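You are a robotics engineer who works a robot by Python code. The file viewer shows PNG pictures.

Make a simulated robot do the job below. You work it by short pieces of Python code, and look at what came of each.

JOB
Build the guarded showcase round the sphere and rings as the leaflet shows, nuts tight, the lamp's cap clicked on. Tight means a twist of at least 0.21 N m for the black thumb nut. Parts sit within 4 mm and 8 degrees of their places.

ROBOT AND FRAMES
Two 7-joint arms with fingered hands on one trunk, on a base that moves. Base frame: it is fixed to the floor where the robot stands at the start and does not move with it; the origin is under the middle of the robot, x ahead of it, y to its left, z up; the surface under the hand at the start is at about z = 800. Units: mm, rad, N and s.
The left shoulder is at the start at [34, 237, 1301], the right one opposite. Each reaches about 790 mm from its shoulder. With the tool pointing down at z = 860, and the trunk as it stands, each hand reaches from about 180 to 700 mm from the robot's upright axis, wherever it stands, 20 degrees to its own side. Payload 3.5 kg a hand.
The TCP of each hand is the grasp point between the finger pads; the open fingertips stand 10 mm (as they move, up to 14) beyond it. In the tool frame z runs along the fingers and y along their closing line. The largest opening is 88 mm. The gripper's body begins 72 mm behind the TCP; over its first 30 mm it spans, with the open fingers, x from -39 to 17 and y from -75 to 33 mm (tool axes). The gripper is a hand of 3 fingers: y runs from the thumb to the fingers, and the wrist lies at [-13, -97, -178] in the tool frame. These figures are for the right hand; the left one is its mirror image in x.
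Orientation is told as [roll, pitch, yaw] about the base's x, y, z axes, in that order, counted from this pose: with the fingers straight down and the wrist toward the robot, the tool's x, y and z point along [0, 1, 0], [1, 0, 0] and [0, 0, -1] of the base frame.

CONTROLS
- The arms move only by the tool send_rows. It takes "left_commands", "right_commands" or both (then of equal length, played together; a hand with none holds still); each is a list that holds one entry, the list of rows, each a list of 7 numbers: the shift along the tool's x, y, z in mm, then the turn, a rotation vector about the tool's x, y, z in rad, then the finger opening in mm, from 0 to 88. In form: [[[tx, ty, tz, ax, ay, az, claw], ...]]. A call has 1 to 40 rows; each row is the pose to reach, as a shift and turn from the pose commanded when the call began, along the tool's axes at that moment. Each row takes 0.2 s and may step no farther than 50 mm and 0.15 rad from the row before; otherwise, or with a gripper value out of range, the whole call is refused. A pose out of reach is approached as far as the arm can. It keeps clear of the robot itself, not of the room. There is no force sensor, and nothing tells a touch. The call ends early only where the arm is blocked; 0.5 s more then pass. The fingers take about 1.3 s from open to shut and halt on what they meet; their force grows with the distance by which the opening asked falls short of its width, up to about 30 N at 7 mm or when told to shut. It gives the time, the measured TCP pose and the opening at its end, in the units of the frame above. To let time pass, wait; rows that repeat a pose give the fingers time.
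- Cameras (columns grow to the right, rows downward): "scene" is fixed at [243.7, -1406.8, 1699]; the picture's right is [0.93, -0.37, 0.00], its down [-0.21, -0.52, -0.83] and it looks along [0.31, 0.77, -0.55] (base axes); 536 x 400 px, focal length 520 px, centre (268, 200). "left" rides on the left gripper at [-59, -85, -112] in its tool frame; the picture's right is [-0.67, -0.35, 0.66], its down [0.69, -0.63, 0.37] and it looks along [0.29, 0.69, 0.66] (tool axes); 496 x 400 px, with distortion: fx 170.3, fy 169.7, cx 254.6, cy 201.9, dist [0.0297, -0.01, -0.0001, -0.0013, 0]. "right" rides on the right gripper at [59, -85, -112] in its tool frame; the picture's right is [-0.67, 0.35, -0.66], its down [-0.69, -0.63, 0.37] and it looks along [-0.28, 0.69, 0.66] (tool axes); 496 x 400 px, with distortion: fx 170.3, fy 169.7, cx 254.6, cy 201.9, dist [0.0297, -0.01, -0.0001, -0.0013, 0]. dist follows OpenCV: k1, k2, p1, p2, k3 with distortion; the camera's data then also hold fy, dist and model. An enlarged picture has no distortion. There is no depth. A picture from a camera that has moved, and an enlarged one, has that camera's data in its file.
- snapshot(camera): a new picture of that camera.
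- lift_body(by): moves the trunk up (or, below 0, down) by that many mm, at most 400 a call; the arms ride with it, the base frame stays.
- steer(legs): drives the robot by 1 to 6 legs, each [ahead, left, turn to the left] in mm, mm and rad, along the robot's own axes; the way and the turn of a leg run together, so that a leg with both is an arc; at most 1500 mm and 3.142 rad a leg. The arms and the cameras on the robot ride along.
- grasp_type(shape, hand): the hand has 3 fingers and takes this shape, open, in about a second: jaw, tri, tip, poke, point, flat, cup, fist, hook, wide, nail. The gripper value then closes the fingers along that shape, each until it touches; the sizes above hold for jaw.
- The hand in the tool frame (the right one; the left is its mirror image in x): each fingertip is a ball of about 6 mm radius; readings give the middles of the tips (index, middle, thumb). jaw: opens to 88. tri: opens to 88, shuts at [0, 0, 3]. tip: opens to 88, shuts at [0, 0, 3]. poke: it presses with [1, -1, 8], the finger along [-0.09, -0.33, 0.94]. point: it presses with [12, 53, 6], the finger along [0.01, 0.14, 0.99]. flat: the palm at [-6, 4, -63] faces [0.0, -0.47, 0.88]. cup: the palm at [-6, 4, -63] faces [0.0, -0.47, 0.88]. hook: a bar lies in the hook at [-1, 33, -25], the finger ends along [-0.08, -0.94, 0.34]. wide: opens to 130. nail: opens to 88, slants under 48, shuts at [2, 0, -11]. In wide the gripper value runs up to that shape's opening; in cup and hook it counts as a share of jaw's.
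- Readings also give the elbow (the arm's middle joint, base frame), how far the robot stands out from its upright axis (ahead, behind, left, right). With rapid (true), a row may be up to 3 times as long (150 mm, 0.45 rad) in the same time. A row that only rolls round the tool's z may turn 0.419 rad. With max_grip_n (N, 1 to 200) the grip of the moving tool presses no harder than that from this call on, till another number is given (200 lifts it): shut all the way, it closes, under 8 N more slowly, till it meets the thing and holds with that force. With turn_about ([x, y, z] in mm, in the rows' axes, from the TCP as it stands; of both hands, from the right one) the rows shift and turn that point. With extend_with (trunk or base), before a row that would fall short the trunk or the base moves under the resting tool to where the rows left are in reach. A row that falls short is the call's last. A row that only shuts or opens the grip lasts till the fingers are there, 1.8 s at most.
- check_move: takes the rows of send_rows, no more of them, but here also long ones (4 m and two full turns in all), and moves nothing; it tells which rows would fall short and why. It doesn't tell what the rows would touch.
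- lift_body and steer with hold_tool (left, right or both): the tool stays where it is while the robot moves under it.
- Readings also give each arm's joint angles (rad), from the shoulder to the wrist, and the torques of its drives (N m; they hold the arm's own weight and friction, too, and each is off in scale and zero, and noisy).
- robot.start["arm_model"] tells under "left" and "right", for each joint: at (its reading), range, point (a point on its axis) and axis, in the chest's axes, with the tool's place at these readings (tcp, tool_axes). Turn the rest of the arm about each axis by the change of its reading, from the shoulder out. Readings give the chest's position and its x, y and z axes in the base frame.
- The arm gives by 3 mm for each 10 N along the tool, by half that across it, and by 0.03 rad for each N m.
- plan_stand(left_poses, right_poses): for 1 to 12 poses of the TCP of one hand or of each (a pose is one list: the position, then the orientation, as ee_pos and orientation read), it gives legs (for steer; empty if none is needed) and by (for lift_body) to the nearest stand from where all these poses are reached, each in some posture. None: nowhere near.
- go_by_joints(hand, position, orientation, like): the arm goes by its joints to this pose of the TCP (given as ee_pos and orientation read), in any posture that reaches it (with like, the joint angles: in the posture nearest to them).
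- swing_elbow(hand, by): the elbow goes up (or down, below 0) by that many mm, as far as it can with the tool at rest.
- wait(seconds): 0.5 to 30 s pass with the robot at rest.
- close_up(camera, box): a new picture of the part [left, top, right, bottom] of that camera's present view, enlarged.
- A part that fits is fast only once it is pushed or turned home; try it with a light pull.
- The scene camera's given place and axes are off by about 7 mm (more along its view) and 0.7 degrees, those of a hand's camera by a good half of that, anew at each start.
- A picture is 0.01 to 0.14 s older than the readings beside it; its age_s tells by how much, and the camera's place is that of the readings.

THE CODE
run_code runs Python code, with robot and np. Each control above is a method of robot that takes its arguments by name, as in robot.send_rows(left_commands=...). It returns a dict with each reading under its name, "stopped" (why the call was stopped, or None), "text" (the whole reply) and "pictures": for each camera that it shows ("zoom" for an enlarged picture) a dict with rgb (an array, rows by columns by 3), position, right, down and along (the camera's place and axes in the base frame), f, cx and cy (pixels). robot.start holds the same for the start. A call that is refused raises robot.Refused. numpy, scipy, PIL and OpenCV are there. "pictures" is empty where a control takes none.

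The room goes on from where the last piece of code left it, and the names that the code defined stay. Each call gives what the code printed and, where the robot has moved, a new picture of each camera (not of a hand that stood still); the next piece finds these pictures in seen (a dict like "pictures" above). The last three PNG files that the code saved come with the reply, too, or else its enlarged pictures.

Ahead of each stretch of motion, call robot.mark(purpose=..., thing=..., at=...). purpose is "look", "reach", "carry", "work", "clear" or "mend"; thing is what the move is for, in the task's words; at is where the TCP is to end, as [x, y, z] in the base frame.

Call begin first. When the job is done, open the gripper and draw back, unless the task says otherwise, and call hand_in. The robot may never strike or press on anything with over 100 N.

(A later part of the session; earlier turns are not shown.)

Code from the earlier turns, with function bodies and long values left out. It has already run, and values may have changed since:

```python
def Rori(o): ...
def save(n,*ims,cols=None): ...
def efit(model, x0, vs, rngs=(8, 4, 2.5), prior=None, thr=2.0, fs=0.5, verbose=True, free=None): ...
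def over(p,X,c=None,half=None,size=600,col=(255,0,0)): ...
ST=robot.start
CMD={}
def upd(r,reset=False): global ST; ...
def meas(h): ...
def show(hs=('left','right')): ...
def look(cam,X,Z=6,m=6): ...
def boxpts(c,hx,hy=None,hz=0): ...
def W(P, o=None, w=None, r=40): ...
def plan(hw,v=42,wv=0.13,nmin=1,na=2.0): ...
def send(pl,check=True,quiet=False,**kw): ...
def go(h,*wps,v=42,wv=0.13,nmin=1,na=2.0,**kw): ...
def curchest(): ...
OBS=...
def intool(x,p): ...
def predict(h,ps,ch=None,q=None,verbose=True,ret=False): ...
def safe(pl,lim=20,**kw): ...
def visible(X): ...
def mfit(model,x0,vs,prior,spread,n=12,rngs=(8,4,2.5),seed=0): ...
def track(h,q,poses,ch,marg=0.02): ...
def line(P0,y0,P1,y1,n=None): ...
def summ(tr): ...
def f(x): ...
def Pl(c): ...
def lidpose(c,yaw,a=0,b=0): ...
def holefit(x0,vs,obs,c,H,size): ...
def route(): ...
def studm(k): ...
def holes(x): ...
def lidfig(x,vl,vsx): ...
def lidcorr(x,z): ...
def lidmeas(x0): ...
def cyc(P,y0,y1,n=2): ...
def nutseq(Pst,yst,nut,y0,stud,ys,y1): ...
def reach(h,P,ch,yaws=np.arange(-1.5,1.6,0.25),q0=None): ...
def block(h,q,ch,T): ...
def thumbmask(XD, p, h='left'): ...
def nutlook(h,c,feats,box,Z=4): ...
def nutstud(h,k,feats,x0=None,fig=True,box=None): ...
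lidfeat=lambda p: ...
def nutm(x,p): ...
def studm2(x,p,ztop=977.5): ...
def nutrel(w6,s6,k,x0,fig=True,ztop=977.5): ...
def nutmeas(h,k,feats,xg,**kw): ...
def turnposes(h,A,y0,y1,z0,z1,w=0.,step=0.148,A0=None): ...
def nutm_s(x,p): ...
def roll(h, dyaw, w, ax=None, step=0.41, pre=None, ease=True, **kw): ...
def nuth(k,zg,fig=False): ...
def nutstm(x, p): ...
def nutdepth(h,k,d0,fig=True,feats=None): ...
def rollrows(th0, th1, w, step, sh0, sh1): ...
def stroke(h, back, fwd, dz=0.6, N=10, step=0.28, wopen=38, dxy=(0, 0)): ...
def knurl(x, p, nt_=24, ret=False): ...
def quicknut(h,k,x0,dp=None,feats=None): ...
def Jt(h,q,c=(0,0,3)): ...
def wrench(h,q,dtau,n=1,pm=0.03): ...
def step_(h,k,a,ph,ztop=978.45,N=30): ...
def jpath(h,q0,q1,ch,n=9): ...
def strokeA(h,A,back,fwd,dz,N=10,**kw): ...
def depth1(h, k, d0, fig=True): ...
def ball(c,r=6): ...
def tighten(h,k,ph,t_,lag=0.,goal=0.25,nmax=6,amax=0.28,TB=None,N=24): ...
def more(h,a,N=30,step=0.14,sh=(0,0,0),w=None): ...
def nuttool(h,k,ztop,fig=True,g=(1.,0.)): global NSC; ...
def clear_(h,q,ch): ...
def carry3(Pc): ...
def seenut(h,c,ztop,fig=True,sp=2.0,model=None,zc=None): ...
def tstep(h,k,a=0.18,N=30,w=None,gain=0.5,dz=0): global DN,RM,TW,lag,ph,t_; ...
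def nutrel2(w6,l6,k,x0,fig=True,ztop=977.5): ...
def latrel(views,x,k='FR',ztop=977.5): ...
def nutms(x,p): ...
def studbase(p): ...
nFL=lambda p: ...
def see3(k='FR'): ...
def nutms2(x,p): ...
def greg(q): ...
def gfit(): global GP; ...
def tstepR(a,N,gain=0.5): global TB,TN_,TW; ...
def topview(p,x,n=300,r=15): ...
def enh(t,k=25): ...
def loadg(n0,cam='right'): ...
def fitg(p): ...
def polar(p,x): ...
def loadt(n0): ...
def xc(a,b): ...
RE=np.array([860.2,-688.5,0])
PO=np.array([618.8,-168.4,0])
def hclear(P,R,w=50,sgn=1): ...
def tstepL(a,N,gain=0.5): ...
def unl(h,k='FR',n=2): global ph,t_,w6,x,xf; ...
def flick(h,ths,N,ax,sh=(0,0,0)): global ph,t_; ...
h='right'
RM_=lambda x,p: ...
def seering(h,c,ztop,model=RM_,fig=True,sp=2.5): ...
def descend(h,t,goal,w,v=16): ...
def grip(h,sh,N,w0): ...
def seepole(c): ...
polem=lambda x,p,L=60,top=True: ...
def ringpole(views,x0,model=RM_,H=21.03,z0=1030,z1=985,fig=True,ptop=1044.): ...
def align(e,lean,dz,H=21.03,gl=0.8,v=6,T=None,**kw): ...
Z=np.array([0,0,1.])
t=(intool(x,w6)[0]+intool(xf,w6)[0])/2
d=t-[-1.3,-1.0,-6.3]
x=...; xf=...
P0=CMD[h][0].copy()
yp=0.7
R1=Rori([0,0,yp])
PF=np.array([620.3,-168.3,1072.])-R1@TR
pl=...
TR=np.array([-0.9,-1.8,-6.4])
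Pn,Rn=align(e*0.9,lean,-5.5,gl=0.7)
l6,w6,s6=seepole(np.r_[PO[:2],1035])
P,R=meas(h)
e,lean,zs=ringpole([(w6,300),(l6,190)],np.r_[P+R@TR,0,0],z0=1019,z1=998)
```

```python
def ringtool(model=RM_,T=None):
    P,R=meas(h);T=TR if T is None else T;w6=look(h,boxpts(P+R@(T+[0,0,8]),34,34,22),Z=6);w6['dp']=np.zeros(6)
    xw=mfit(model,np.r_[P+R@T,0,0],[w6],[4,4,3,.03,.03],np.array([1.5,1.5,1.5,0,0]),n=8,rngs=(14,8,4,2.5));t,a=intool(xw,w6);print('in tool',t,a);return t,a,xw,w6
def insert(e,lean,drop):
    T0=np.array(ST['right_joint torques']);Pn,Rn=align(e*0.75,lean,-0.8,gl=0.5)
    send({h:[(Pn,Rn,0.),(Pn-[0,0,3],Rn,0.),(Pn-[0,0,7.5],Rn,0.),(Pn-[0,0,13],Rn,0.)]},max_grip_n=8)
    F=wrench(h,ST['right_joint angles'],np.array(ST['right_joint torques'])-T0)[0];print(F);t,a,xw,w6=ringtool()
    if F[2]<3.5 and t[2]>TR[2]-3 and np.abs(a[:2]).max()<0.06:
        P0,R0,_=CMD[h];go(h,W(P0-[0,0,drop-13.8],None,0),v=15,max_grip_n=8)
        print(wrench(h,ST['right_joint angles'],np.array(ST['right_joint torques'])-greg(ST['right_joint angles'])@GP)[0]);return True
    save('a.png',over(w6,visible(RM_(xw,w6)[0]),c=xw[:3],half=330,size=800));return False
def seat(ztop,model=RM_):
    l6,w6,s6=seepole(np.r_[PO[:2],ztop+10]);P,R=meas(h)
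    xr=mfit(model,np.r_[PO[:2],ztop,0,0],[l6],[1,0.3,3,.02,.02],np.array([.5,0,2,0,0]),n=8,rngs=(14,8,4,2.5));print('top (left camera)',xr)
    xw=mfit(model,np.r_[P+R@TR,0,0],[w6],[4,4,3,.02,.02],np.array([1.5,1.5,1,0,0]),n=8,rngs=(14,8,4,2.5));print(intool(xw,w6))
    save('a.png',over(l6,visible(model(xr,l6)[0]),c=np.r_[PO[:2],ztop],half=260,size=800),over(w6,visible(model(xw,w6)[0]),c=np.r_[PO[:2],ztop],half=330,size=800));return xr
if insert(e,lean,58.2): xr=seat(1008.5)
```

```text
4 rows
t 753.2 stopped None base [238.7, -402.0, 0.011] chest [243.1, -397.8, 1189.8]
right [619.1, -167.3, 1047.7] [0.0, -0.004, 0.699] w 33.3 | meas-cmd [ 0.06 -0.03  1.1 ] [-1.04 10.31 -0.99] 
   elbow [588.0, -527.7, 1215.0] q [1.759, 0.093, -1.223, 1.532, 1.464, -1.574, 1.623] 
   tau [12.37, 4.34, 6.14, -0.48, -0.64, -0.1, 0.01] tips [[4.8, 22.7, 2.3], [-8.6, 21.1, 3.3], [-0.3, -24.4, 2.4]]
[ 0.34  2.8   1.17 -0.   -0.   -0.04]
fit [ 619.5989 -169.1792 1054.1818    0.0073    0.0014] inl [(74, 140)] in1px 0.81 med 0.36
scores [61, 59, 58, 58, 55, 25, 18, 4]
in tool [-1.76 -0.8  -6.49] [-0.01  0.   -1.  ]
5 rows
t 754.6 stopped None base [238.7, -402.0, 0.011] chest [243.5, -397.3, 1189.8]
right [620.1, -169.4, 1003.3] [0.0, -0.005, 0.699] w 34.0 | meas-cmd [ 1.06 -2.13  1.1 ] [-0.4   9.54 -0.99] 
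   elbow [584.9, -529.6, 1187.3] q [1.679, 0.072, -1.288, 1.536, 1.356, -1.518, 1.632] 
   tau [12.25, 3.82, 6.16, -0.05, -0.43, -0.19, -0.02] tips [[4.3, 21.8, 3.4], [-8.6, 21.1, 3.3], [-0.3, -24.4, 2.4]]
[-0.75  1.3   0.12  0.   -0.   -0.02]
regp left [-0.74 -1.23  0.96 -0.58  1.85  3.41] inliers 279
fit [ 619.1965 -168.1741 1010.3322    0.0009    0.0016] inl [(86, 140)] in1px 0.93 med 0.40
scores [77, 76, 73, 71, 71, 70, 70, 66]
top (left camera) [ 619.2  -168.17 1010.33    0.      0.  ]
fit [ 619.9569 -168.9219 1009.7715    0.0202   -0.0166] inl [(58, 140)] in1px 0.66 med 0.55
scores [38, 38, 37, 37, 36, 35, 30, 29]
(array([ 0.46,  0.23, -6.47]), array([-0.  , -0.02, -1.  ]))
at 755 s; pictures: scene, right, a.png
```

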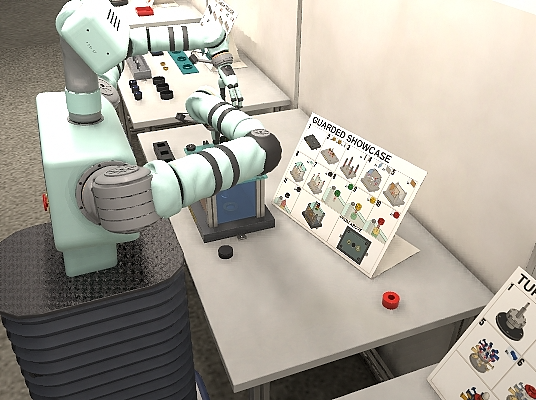

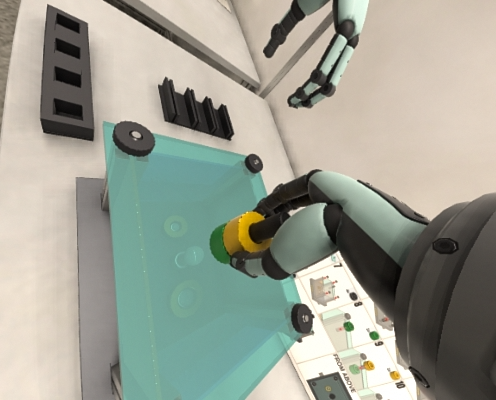

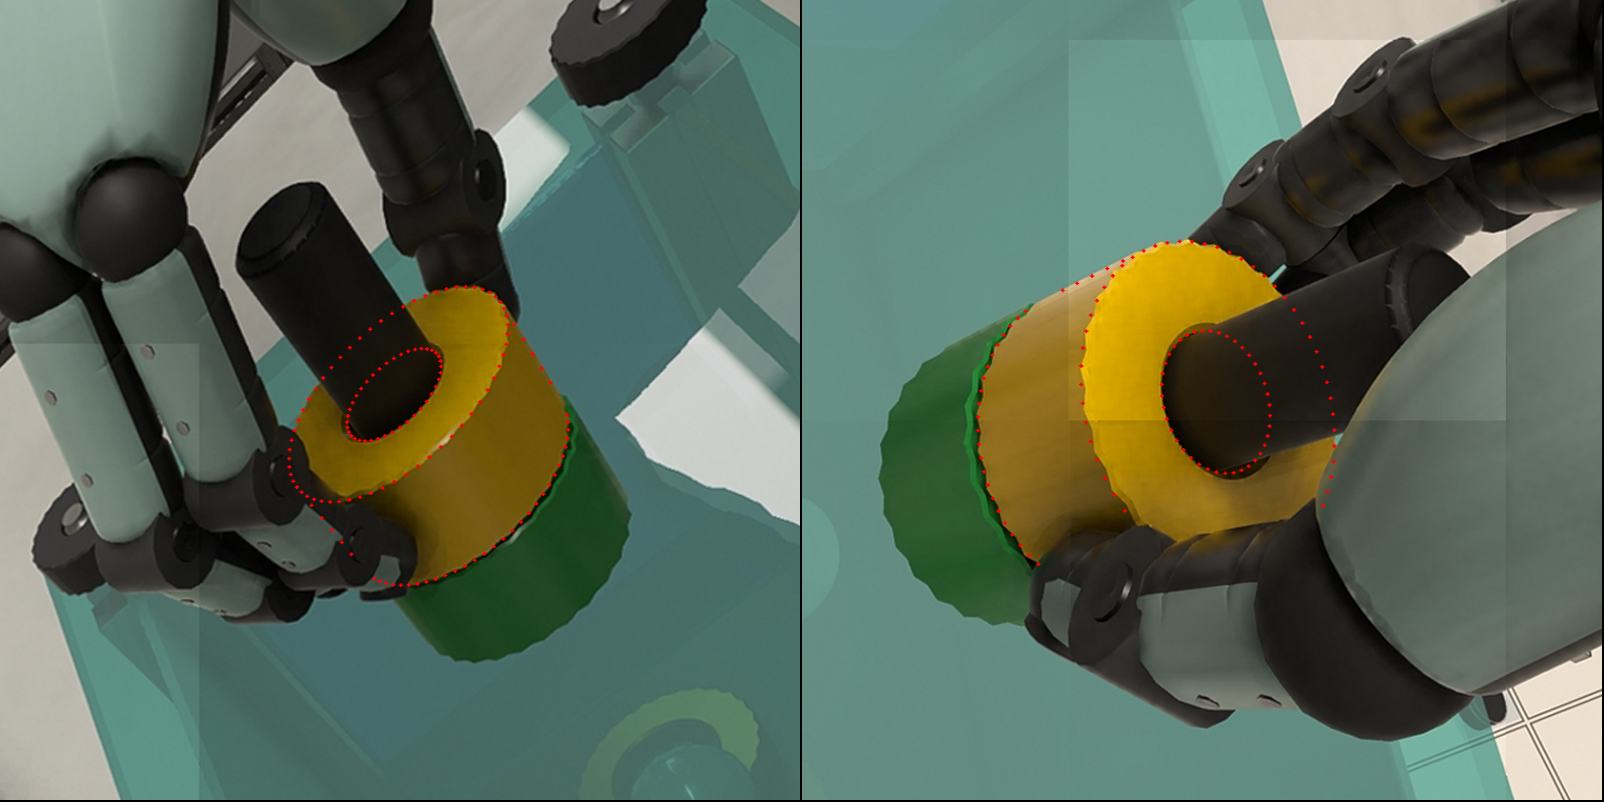

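```python
P0,R0,_=CMD[h];Pn=P0-[0,0,1.7];r=robot.send_rows(right_commands=[[[0,0,1.7,0,0,0,0.],[0,0,1.7,0,0,0,54.]]]);upd(r);CMD[h]=[Pn,R0,54.];show((h,))
xr=seat(1008.5)
OBS['gring']=([618.8,-168.4,987],[20,20,21.5],np.eye(3));ch=curchest();q0=np.array(ST['right_joint angles']);P0=CMD[h][0].copy()
for yr in(0.2,0.5):
    wps=[W(P0+Z*68,None,54,r=18),W([660,-330,1060],0.7,56,r=100),W([780,-620,930],yr,56,r=100),W(RE+[-6,3,872],yr,56,r=25),W(RE+Z*846,yr,56)]
    pl=plan({h:wps},v=42);ps=[(a,b) for a,b,_ in pl[h]];tr=track(h,q0,ps+line(RE+Z*846,yr,RE+Z*814,yr),ch);print(yr,len(ps),summ(tr),tr[-1][0],tr[-1][6].round(),[int(hclear(a,b,56)) for a,b in ps]);predict(h,pl[h])
```

```text
t 756.1 stopped None base [238.7, -402.0, 0.011] chest [243.6, -397.4, 1189.8]
right [619.9, -168.5, 1001.6] [0.0, -0.005, 0.699] w 54.0 | meas-cmd [ 0.86 -1.23  1.1 ] [-0.4   9.54 -0.99] 
   elbow [582.9, -529.5, 1188.8] q [1.677, 0.07, -1.292, 1.538, 1.353, -1.518, 1.635] 
   tau [12.48, 3.62, 6.09, 0.71, -0.32, -0.06, 0.01] tips [[4.8, 33.2, 3.0], [-9.2, 31.8, 3.7], [-0.1, -34.1, 2.8]]
regp left [-0.81 -1.17  0.91 -0.57  2.03  3.51] inliers 272
fit [ 618.8406 -168.7351 1009.5366   -0.0049    0.0127] inl [(90, 140)] in1px 0.91 med 0.42
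scores [79, 78, 78, 77, 77, 77, 76, 73]
top (left camera) [ 618.84 -168.74 1009.54   -0.      0.01]
fit [ 620.0818 -169.4229 1007.819     0.0059    0.0151] inl [(53, 140)] in1px 0.77 med 0.40
scores [41, 40, 39, 39, 34, 33, 32, 18]
(array([-0.82, -0.42, -6.22]), array([-0.01,  0.01, -1.  ]))
0.2 19 ok 1 lim 0.45 obs 51 col 217 chest 147 jump 0.17 [ 0.99  0.92 -1.14  1.2   1.25 -0.73  0.64] [ 517. -818. 1092.] [-7, -1, 14, 35, 67, 65, 61, 75, 103, 135, 138, 127, 116, 102, 85, 65, 55, 29, 15]
right end elbow [ 515.38 -827.95 1109.15] q [ 1.02  0.97 -1.13  1.28  1.28 -0.8   0.68] bad [] column 218 
   near: {'gring': (58, 0, 'palm'), 'pole': (23, 0, 'palm')}
0.5 19 ok 1 lim 0.46 obs 51 col 210 chest 147 jump 0.20 [ 0.95  0.88 -1.02  1.07  1.65 -0.75 -0.05] [ 516. -812. 1081.] [-7, -1, 14, 35, 67, 65, 60, 73, 100, 131, 136, 124, 112, 98, 83, 69, 55, 29, 15]
right end elbow [ 514.76 -823.53 1098.52] q [ 0.99  0.94 -1.02  1.16  1.65 -0.8   0.03] bad [] column 218 
   near: {'gring': (58, 0, 'palm'), 'pole': (23, 0, 'palm')}
at 756 s; pictures: scene, right, a.png
```

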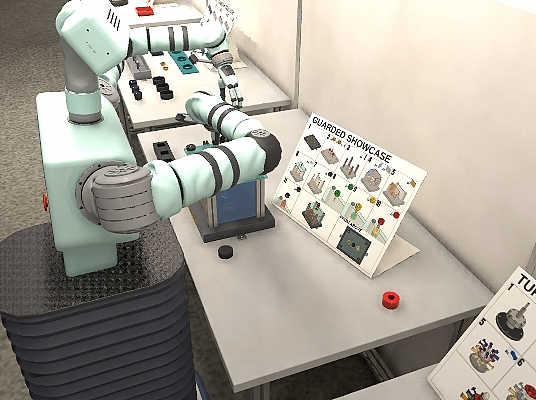

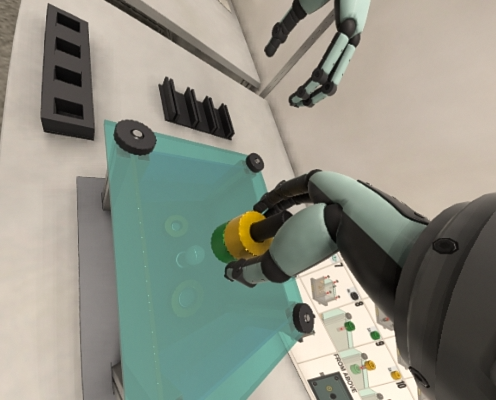

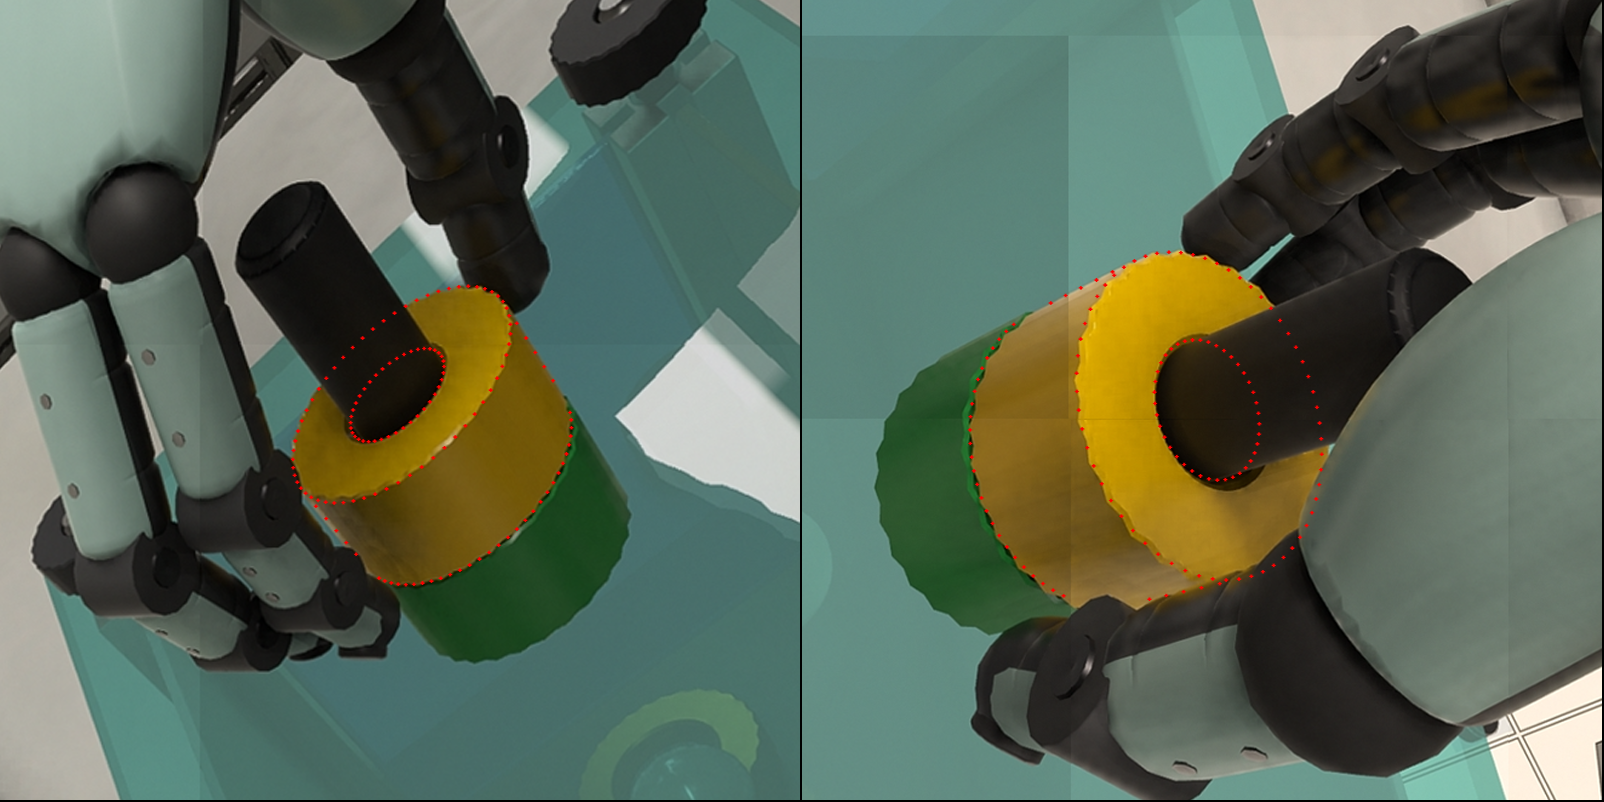

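```python
robot.mark(purpose='reach',thing='red ring',at=[860,-688,814])
safe(pl,lim=15);x,xf,w6=seering(h,RE,821.3)
```

```text
right end elbow [ 514.76 -823.53 1098.52] q [ 0.99  0.94 -1.02  1.16  1.65 -0.8   0.03] bad [] column 218 
   near: {'gring': (58, 0, 'palm'), 'pole': (23, 0, 'palm')}
19 rows
t 761.1 stopped None base [238.7, -402.0, 0.011] chest [244.0, -399.3, 1190.2]
right [860.9, -687.4, 846.4] [-0.001, 0.006, 0.497] w 56.3 | meas-cmd [0.7 1.1 0.4] [-3.75  4.79 -3.  ] 
   elbow [515.2, -827.1, 1099.8] q [0.998, 0.944, -1.031, 1.173, 1.634, -0.812, 0.066] 
   tau [14.23, 7.28, 5.47, 1.13, 0.12, 0.17, -0.04] tips [[4.8, 33.2, 3.0], [-8.1, 32.7, 2.7], [-0.4, -34.7, 2.9]]
fit [ 862.6736 -689.0885  821.54      0.        0.    ] inl [(91, 140)] in1px 0.84 med 0.39
scores [80, 79, 78, 78, 78, 77, 77, 77, 76, 76, 75, 12, 9, 7]
in tool [-2.31  0.9  24.86] free depth [-2.19  0.75 24.62]
at 761 s; pictures: scene, right, a.png
```

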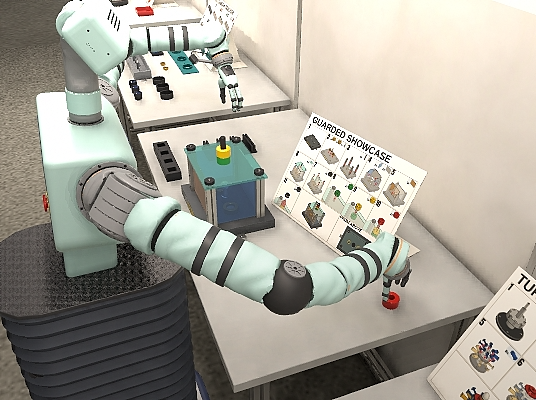

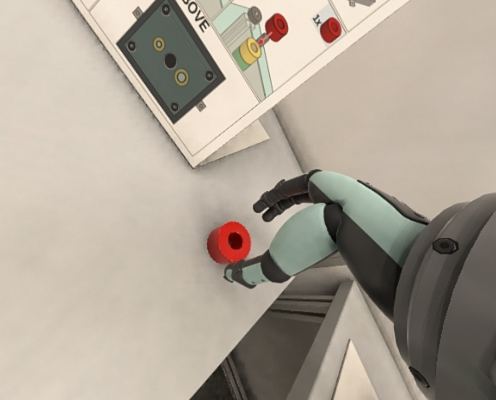

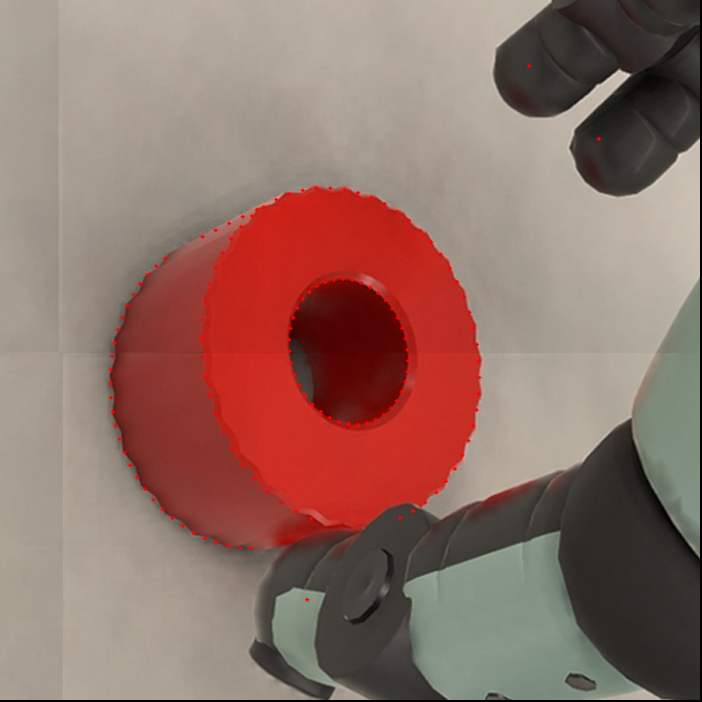

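```python
t=(intool(x,w6)[0]+intool(xf,w6)[0])/2;descend(h,t,[-1.3,-0.8,-6.3],50)
x,xf,w6=seering(h,x,821.3);t=(intool(x,w6)[0]+intool(xf,w6)[0])/2;d=t-[-1.3,-1.0,-6.3];print(d)
if np.abs(d).max()<4:
    grip(h,0.6*d*(np.abs(d)>1.0) if np.abs(d[:2]).max()>1.5 else [0,0,0],8,47)
    x,xf,w6=seering(h,x,821.3);TR=(intool(x,w6)[0]+intool(xf,w6)[0])/2
    xt=efit(RM_,xf,[w6],prior=[4,4,4,.05,.05],rngs=(3,2),verbose=False);print(intool(xt,w6))
```

```text
4 rows
t 762.2 stopped None base [238.7, -402.0, 0.011] chest [244.0, -399.3, 1190.2]
right [862.1, -692.4, 813.9] [0.001, 0.006, 0.499] w 50.9 | meas-cmd [ 0.02 -3.85 -1.06] [-2.    5.75 -1.  ] 
   elbow [515.2, -815.6, 1082.0] q [0.958, 0.883, -1.019, 1.077, 1.641, -0.763, -0.038] 
   tau [14.1, 7.55, 4.97, 1.63, 0.01, 0.29, 0.06] tips [[4.9, 31.4, 3.5], [-8.7, 31.0, 3.4], [0.4, -31.9, 3.6]]
fit [ 860.8905 -688.6855  820.6635    0.        0.    ] inl [(78, 140)] in1px 0.86 med 0.22
scores [69, 68, 68, 67, 67, 66, 65, 65, 65, 65, 65, 64, 10, 7]
in tool [ 3.85  0.67 -6.76] free depth [ 3.92  0.57 -6.89]
[ 5.18  1.62 -0.53]
at 762 s; pictures: scene, right, a.png
```

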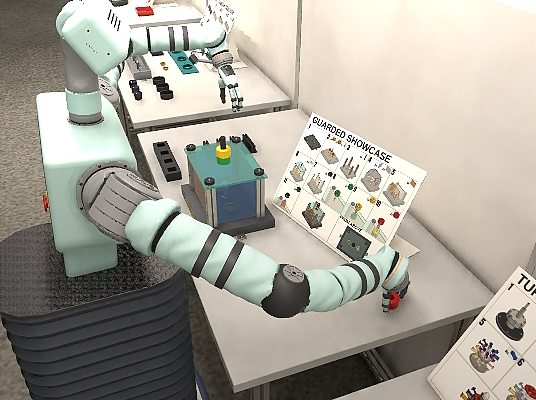

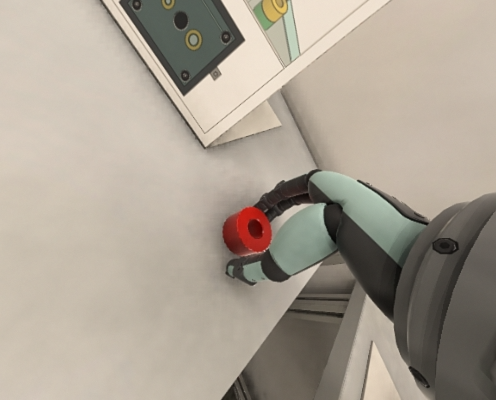

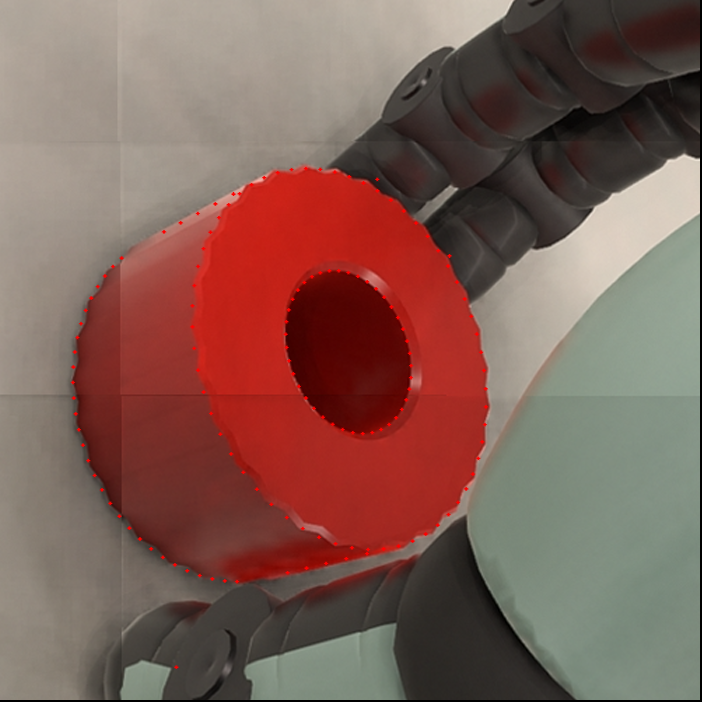

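```python
import inspect
print(meas('right'), CMD)
```

```text
(array([ 862.1, -692.4,  813.9]), array([[-0.48,  0.88, -0.01],
       [ 0.88,  0.48, -0.  ],
       [ 0.  , -0.01, -1.  ]])) {'left': [array([ 700.,   10., 1055.]), array([[ 0.98,  0.22,  0.  ],
       [ 0.22, -0.98,  0.  ],
       [ 0.  ,  0.  , -1.  ]]), np.float64(60.0)], 'right': [array([ 862.08, -688.55,  814.96]), array([[-0.48,  0.88, -0.  ],
       [ 0.88,  0.48, -0.  ],
       [ 0.  , -0.  , -1.  ]]), np.float64(50.0)]}
at 762 s; pictures: none, as the robot has not moved
```

```python
h='right'
x=np.array([860.9,-688.7,821.3,0,0]) if 'x' not in globals() or len(np.atleast_1d(x))!=5 else x
print(x)
robot.mark(purpose="reach",thing="red ring",at=[861,-689,815])
grip(h,[3.7,1,0],8,47)
x,xf,w6=seering(h,x,821.3)
print(x,xf)
```

```text
[ 860.89 -688.69  820.66    0.      0.  ]
t 763.5 stopped None base [238.7, -402.0, 0.011] chest [244.0, -399.2, 1190.2]
right [862.2, -686.2, 813.6] [0.001, 0.005, 0.499] w 34.6 | meas-cmd [ 1.02 -1.38 -1.36] [-1.52  4.87 -1.  ] 
   elbow [515.2, -815.6, 1082.0] q [0.962, 0.883, -1.026, 1.093, 1.621, -0.761, -0.009] 
   tau [13.71, 7.34, 5.14, 1.34, 0.1, 0.28, -0.03] tips [[5.1, 22.4, 4.8], [-8.2, 23.1, 3.3], [0.5, -24.3, 3.3]]
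fit [ 862.0298 -689.25    820.4835    0.        0.    ] inl [(53, 140)] in1px 0.79 med 0.47
scores [40, 40, 39, 39, 38, 38, 16, 12, 12, 11, 11, 9, 6, 6]
in tool [-2.59 -1.64 -6.88] free depth [-1.9  -2.8  -8.26]
[ 862.03 -689.25  820.48    0.      0.  ] [ 860.69 -689.19  821.88    0.      0.  ]
at 763 s; pictures: scene, right, a.png
```

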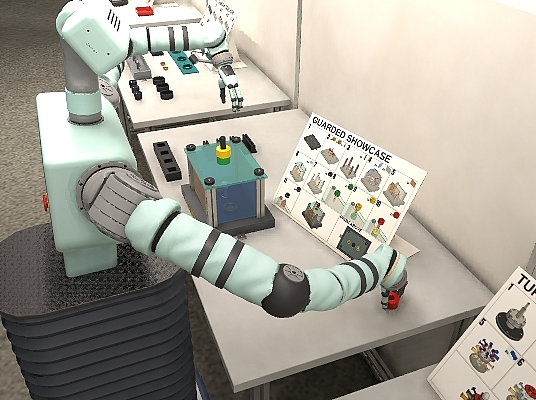

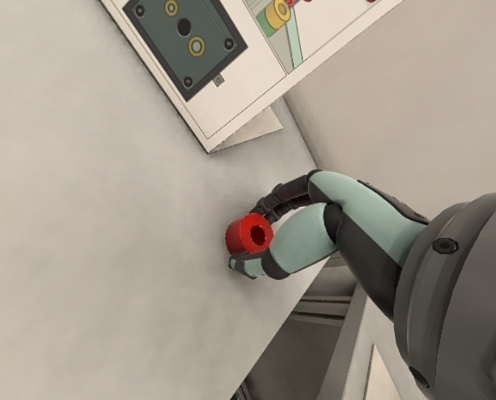

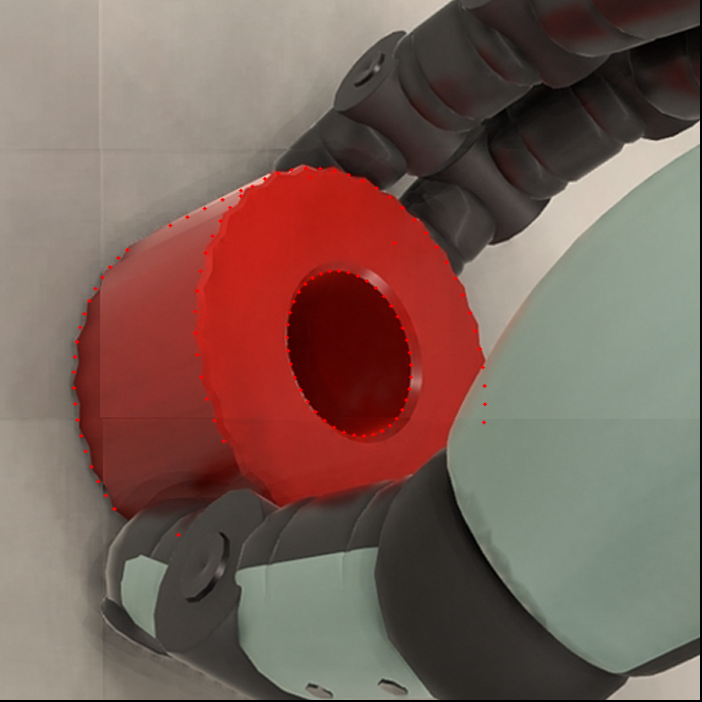

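```python
TR=(intool(x,w6)[0]+intool(xf,w6)[0])/2;print(TR)
OBS.pop('red',None);print(list(OBS))
P0=CMD[h][0]
PF=np.array([620,-168.4,1072])-Rori([0,0,0.7])@TR;print(PF)
pl=plan({h:[W(P0+[0,0,55],None,0,r=30),W([780,-620,930],0.55,0),W([660,-330,1075],0.68,0),W(PF+[0,-45,18],0.7,0,r=25),W(PF,0.7,0)]},42,0.13,1,2.0)
print(len(pl[h]))
q,best,bad,col=predict(h,pl[h],ret=True);print(q,best,bad,col)
```

```text
[-2.24 -2.22 -7.57]
['table', 'plate', 'leaflet', 'postFL', 'postBL', 'postBR', 'postFR', 'case', 'rack', 'lid', 'prack', 'nutFL', 'nutBL', 'nutBR', 'cap', 'nutFR', 'gring', 'pole']
[ 620.25 -165.25 1064.43]
18
right end elbow [ 585.83 -522.78 1230.69] q [ 1.81  0.1  -1.22  1.51  1.52 -1.56  1.61] bad [] column 215 
   near: {}
[ 1.81  0.1  -1.22  1.51  1.52 -1.56  1.61] {'table': (82, 0, 'palm'), 'plate': (279, 9, 'palm'), 'leaflet': (99, 0, 'palm'), 'postFL': (174, 17, 'palm'), 'postBL': (173, 17, 'palm'), 'postBR': (154, 13, 'palm'), 'postFR': (164, 16, 'palm'), 'case': (157, 17, 'palm'), 'rack': (411, 17, 'palm'), 'lid': (149, 17, 'palm'), 'prack': (366, 17, 'palm'), 'nutFL': (170, 17, 'palm'), 'nutBL': (170, 17, 'palm'), 'nutBR': (152, 13, 'palm'), 'cap': (291, 8, 'palm'), 'nutFR': (161, 17, 'palm'), 'gring': (107, 17, 'palm'), 'pole': (71, 17, 'palm')} [] 214.9641544892267
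at 763 s; pictures: none, as the robot has not moved
```

```python
robot.mark(purpose="carry",thing="red ring",at=[float(v) for v in PF])
safe(pl,lim=15,max_grip_n=8)
l6,w6,s6=seepole(np.r_[PO[:2],1040]); P,R=meas(h)
e,lean,zs=ringpole([(w6,300),(l6,190)],np.r_[P+R@TR,0,0],z0=1038,z1=1012)
```

```text
right end elbow [ 585.83 -522.78 1230.69] q [ 1.81  0.1  -1.22  1.51  1.52 -1.56  1.61] bad [] column 215 
   near: {}
18 rows
t 768.2 stopped None base [238.7, -402.0, 0.011] chest [243.2, -397.6, 1189.3]
right [622.2, -167.8, 1064.3] [0.006, 0.001, 0.699] w 33.2 | meas-cmd [ 1.95 -2.55 -0.13] [ 3.95  4.63 -1.  ] 
   elbow [584.7, -530.2, 1235.0] q [1.815, 0.115, -1.223, 1.525, 1.524, -1.557, 1.618] 
   tau [12.19, 5.23, 6.28, 0.01, -0.32, -0.06, -0.01] tips [[5.0, 22.0, 3.0], [-8.2, 23.1, 3.3], [0.1, -22.9, 1.5]]
regp left [-0.34  0.26 -0.35  0.99  0.67  4.23] inliers 278
right n [-0.08  1.  ] pole [-0.98  0.    7.87] 36 | ring [ 624.18 -170.43 1071.07] [-12.  -7.] 67 | off -1.76 lean 11
left n [ 1.   -0.01] pole [-0.12 -0.    7.95] 47 | ring [ 623.1  -167.76 1072.6 ] [-25.   1.] 75 | off 4.41 lean 2
mouth offset [ 4.39 -1.4 ] lean (axis xy, mrad) [ 1.85 11.59]
at 768 s; pictures: scene, right, a.png
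```

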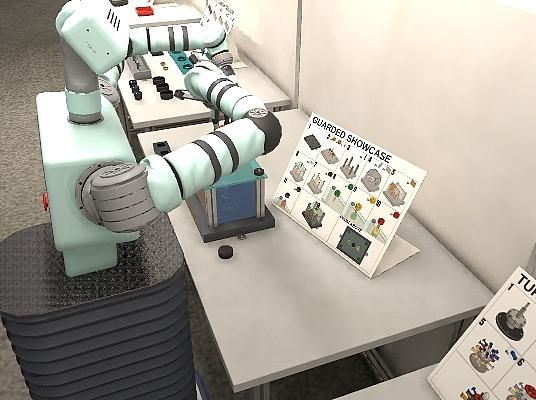

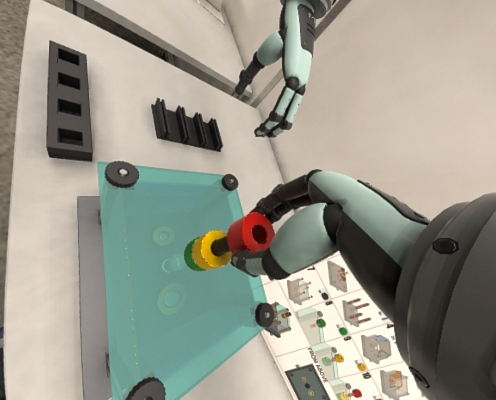

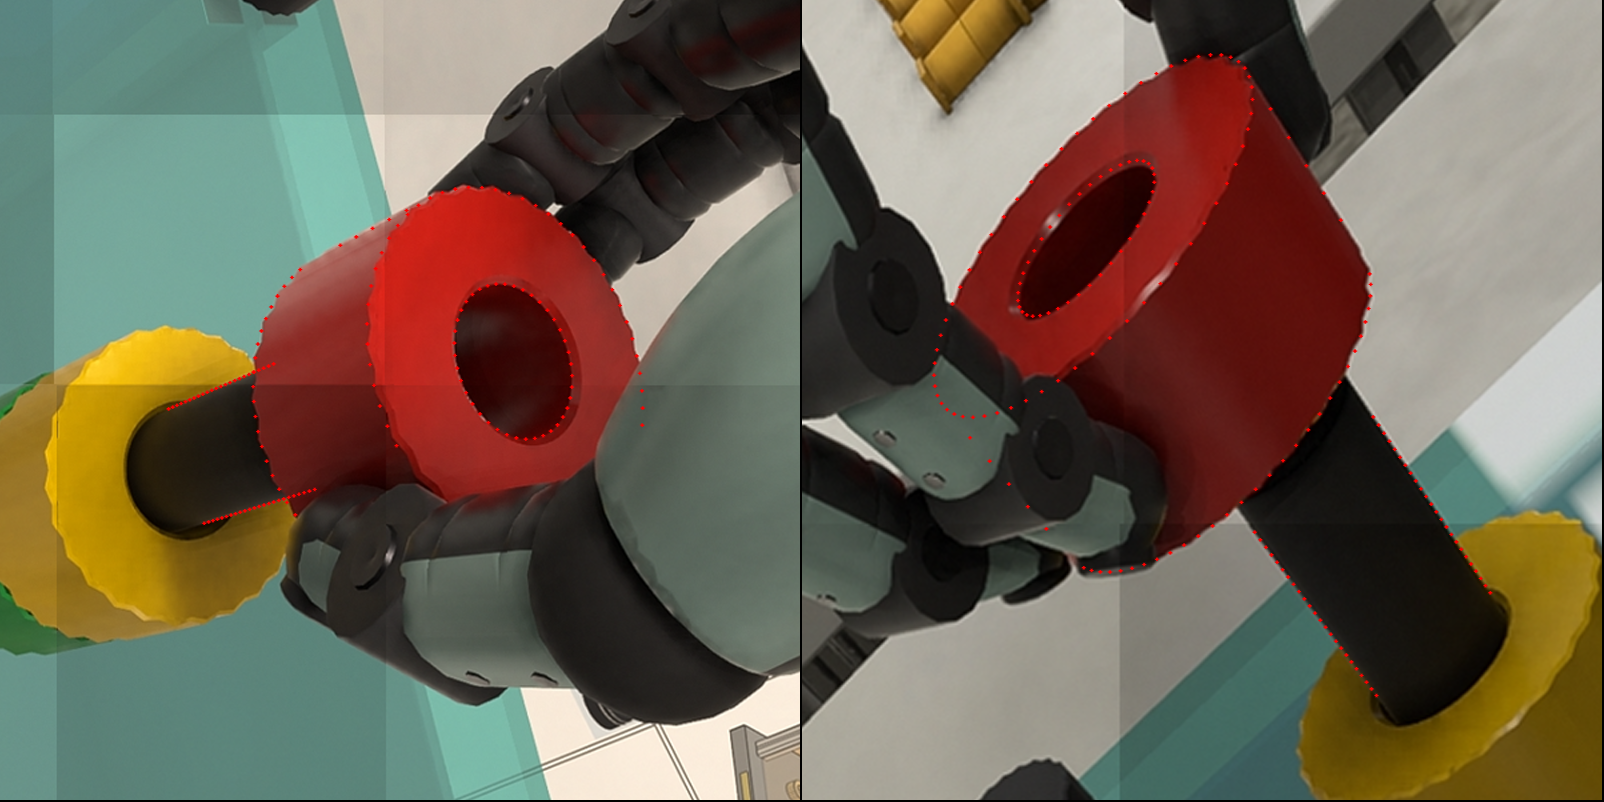

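```python
Pn,Rn=align(e*0.9,lean,-5.5,gl=0.7); go(h,W(Pn,Rn,0),v=6,nmin=2,max_grip_n=8)
l6,w6,s6=seepole(np.r_[PO[:2],1040]); P,R=meas(h)
e,lean,zs=ringpole([(w6,300),(l6,190)],np.r_[P+R@TR,0,0],z0=1034,z1=1012)
```

```text
3 rows
t 769.2 stopped None base [238.7, -402.0, 0.011] chest [243.2, -397.6, 1189.3]
right [618.7, -165.4, 1058.7] [0.009, -0.005, 0.696] w 33.2 | meas-cmd [ 2.42 -1.3  -0.25] [ 2.    3.26 -3.96] 
   elbow [588.9, -526.5, 1230.7] q [1.806, 0.106, -1.234, 1.536, 1.501, -1.55, 1.637] 
   tau [12.14, 5.25, 6.41, 0.27, -0.37, 0.01, 0.06] tips [[5.0, 22.0, 3.0], [-8.2, 23.1, 3.3], [0.1, -22.9, 1.5]]
regp left [-0.3   0.19 -0.26  1.18  0.89  4.27] inliers 276
right n [-0.06  1.  ] pole [-0.59 -0.    7.88] 23 | ring [ 620.32 -167.82 1066.06] [ -4. -14.] 65 | off 0.97 lean 6
left n [ 1.   -0.01] pole [-0.02  0.    7.92] 45 | ring [ 619.3  -165.41 1066.52] [-17.  -2.] 73 | off 0.54 lean -2
mouth offset [0.55 1.  ] lean (axis xy, mrad) [-2.35  5.85]
at 769 s; pictures: scene, right, a.png
```

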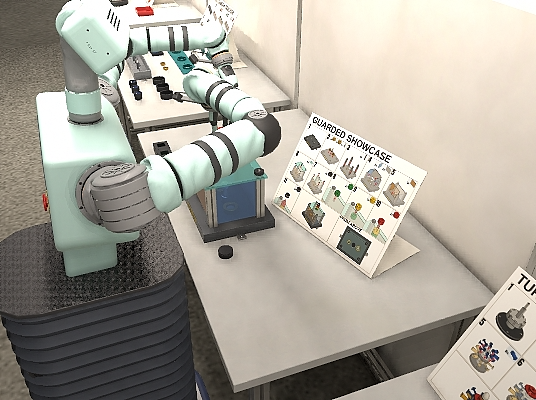

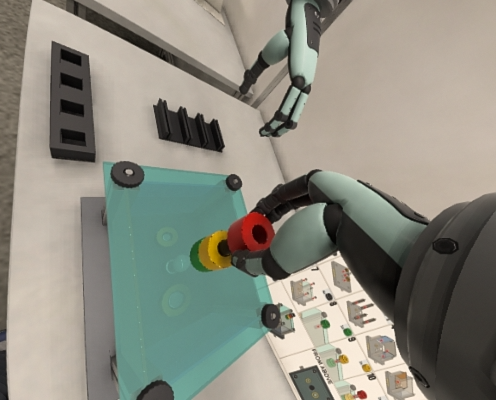

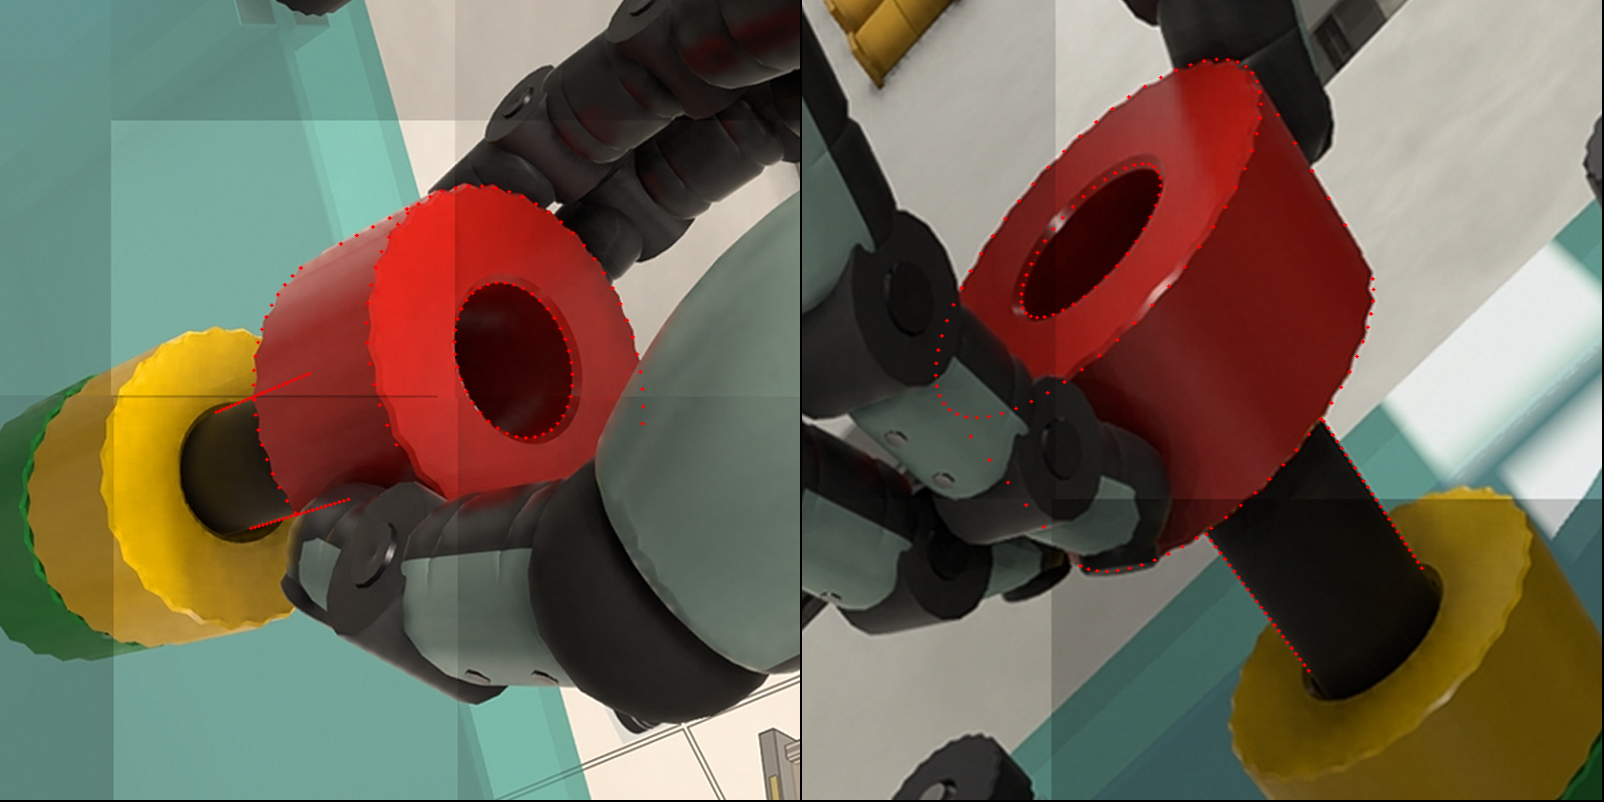

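```python
ok=insert(e,lean,34.8);print(ok)
if ok: xr=seat(1031.3)
```

```text
4 rows
t 770.2 stopped None base [238.7, -402.0, 0.011] chest [243.2, -397.6, 1189.3]
right [617.7, -166.4, 1044.0] [0.009, -0.005, 0.696] w 33.2 | meas-cmd [ 1.81 -1.51 -1.16] [-0.93  2.09 -3.96] 
   elbow [588.1, -530.2, 1222.6] q [1.782, 0.099, -1.255, 1.543, 1.468, -1.534, 1.644] 
   tau [12.6, 4.36, 6.27, 0.26, -0.34, -0.11, 0.04] tips [[5.0, 22.0, 3.0], [-8.2, 23.1, 3.3], [-0.2, -24.0, 2.1]]
[-0.29 -0.41 -0.02 -0.   -0.   -0.01]
fit [ 617.9504 -168.6786 1053.037    -0.0074   -0.0145] inl [(72, 140)] in1px 0.90 med 0.28
scores [57, 56, 56, 55, 38, 10, 8, 7]
in tool [-1.83 -1.22 -9.06] [ 0.02 -0.   -1.  ]
3 rows
t 771.1 stopped None base [238.7, -402.0, 0.011] chest [243.4, -397.5, 1189.3]
right [617.5, -167.4, 1023.4] [0.009, -0.009, 0.699] w 33.2 | meas-cmd [ 1.61 -2.51 -0.76] [ 1.64 -0.97 -0.96] 
   elbow [585.7, -531.1, 1209.2] q [1.745, 0.089, -1.286, 1.546, 1.415, -1.51, 1.651] 
   tau [11.8, 4.29, 5.66, 0.54, -0.28, 0.01, 0.04] tips [[5.0, 22.0, 3.0], [-8.2, 23.1, 3.3], [-0.2, -24.0, 2.1]]
[ 0.25  0.99  0.98 -0.   -0.    0.02]
True
regp left [-0.17  0.19 -0.28  1.24  0.89  3.6 ] inliers 272
fit [ 618.9635 -166.6162 1032.7376   -0.0046   -0.0109] inl [(78, 140)] in1px 0.83 med 0.35
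scores [60, 59, 59, 58, 58, 58, 57, 55]
top (left camera) [ 618.96 -166.62 1032.74   -0.     -0.01]
fit [ 618.0361 -169.999  1032.7394   -0.001    -0.0255] inl [(51, 140)] in1px 0.88 med 0.34
scores [45, 41, 40, 36, 33, 14, 6, 4]
(array([-2.25, -1.18, -9.37]), array([ 0.03, -0.01, -1.  ]))
at 771 s; pictures: scene, right, a.png
```

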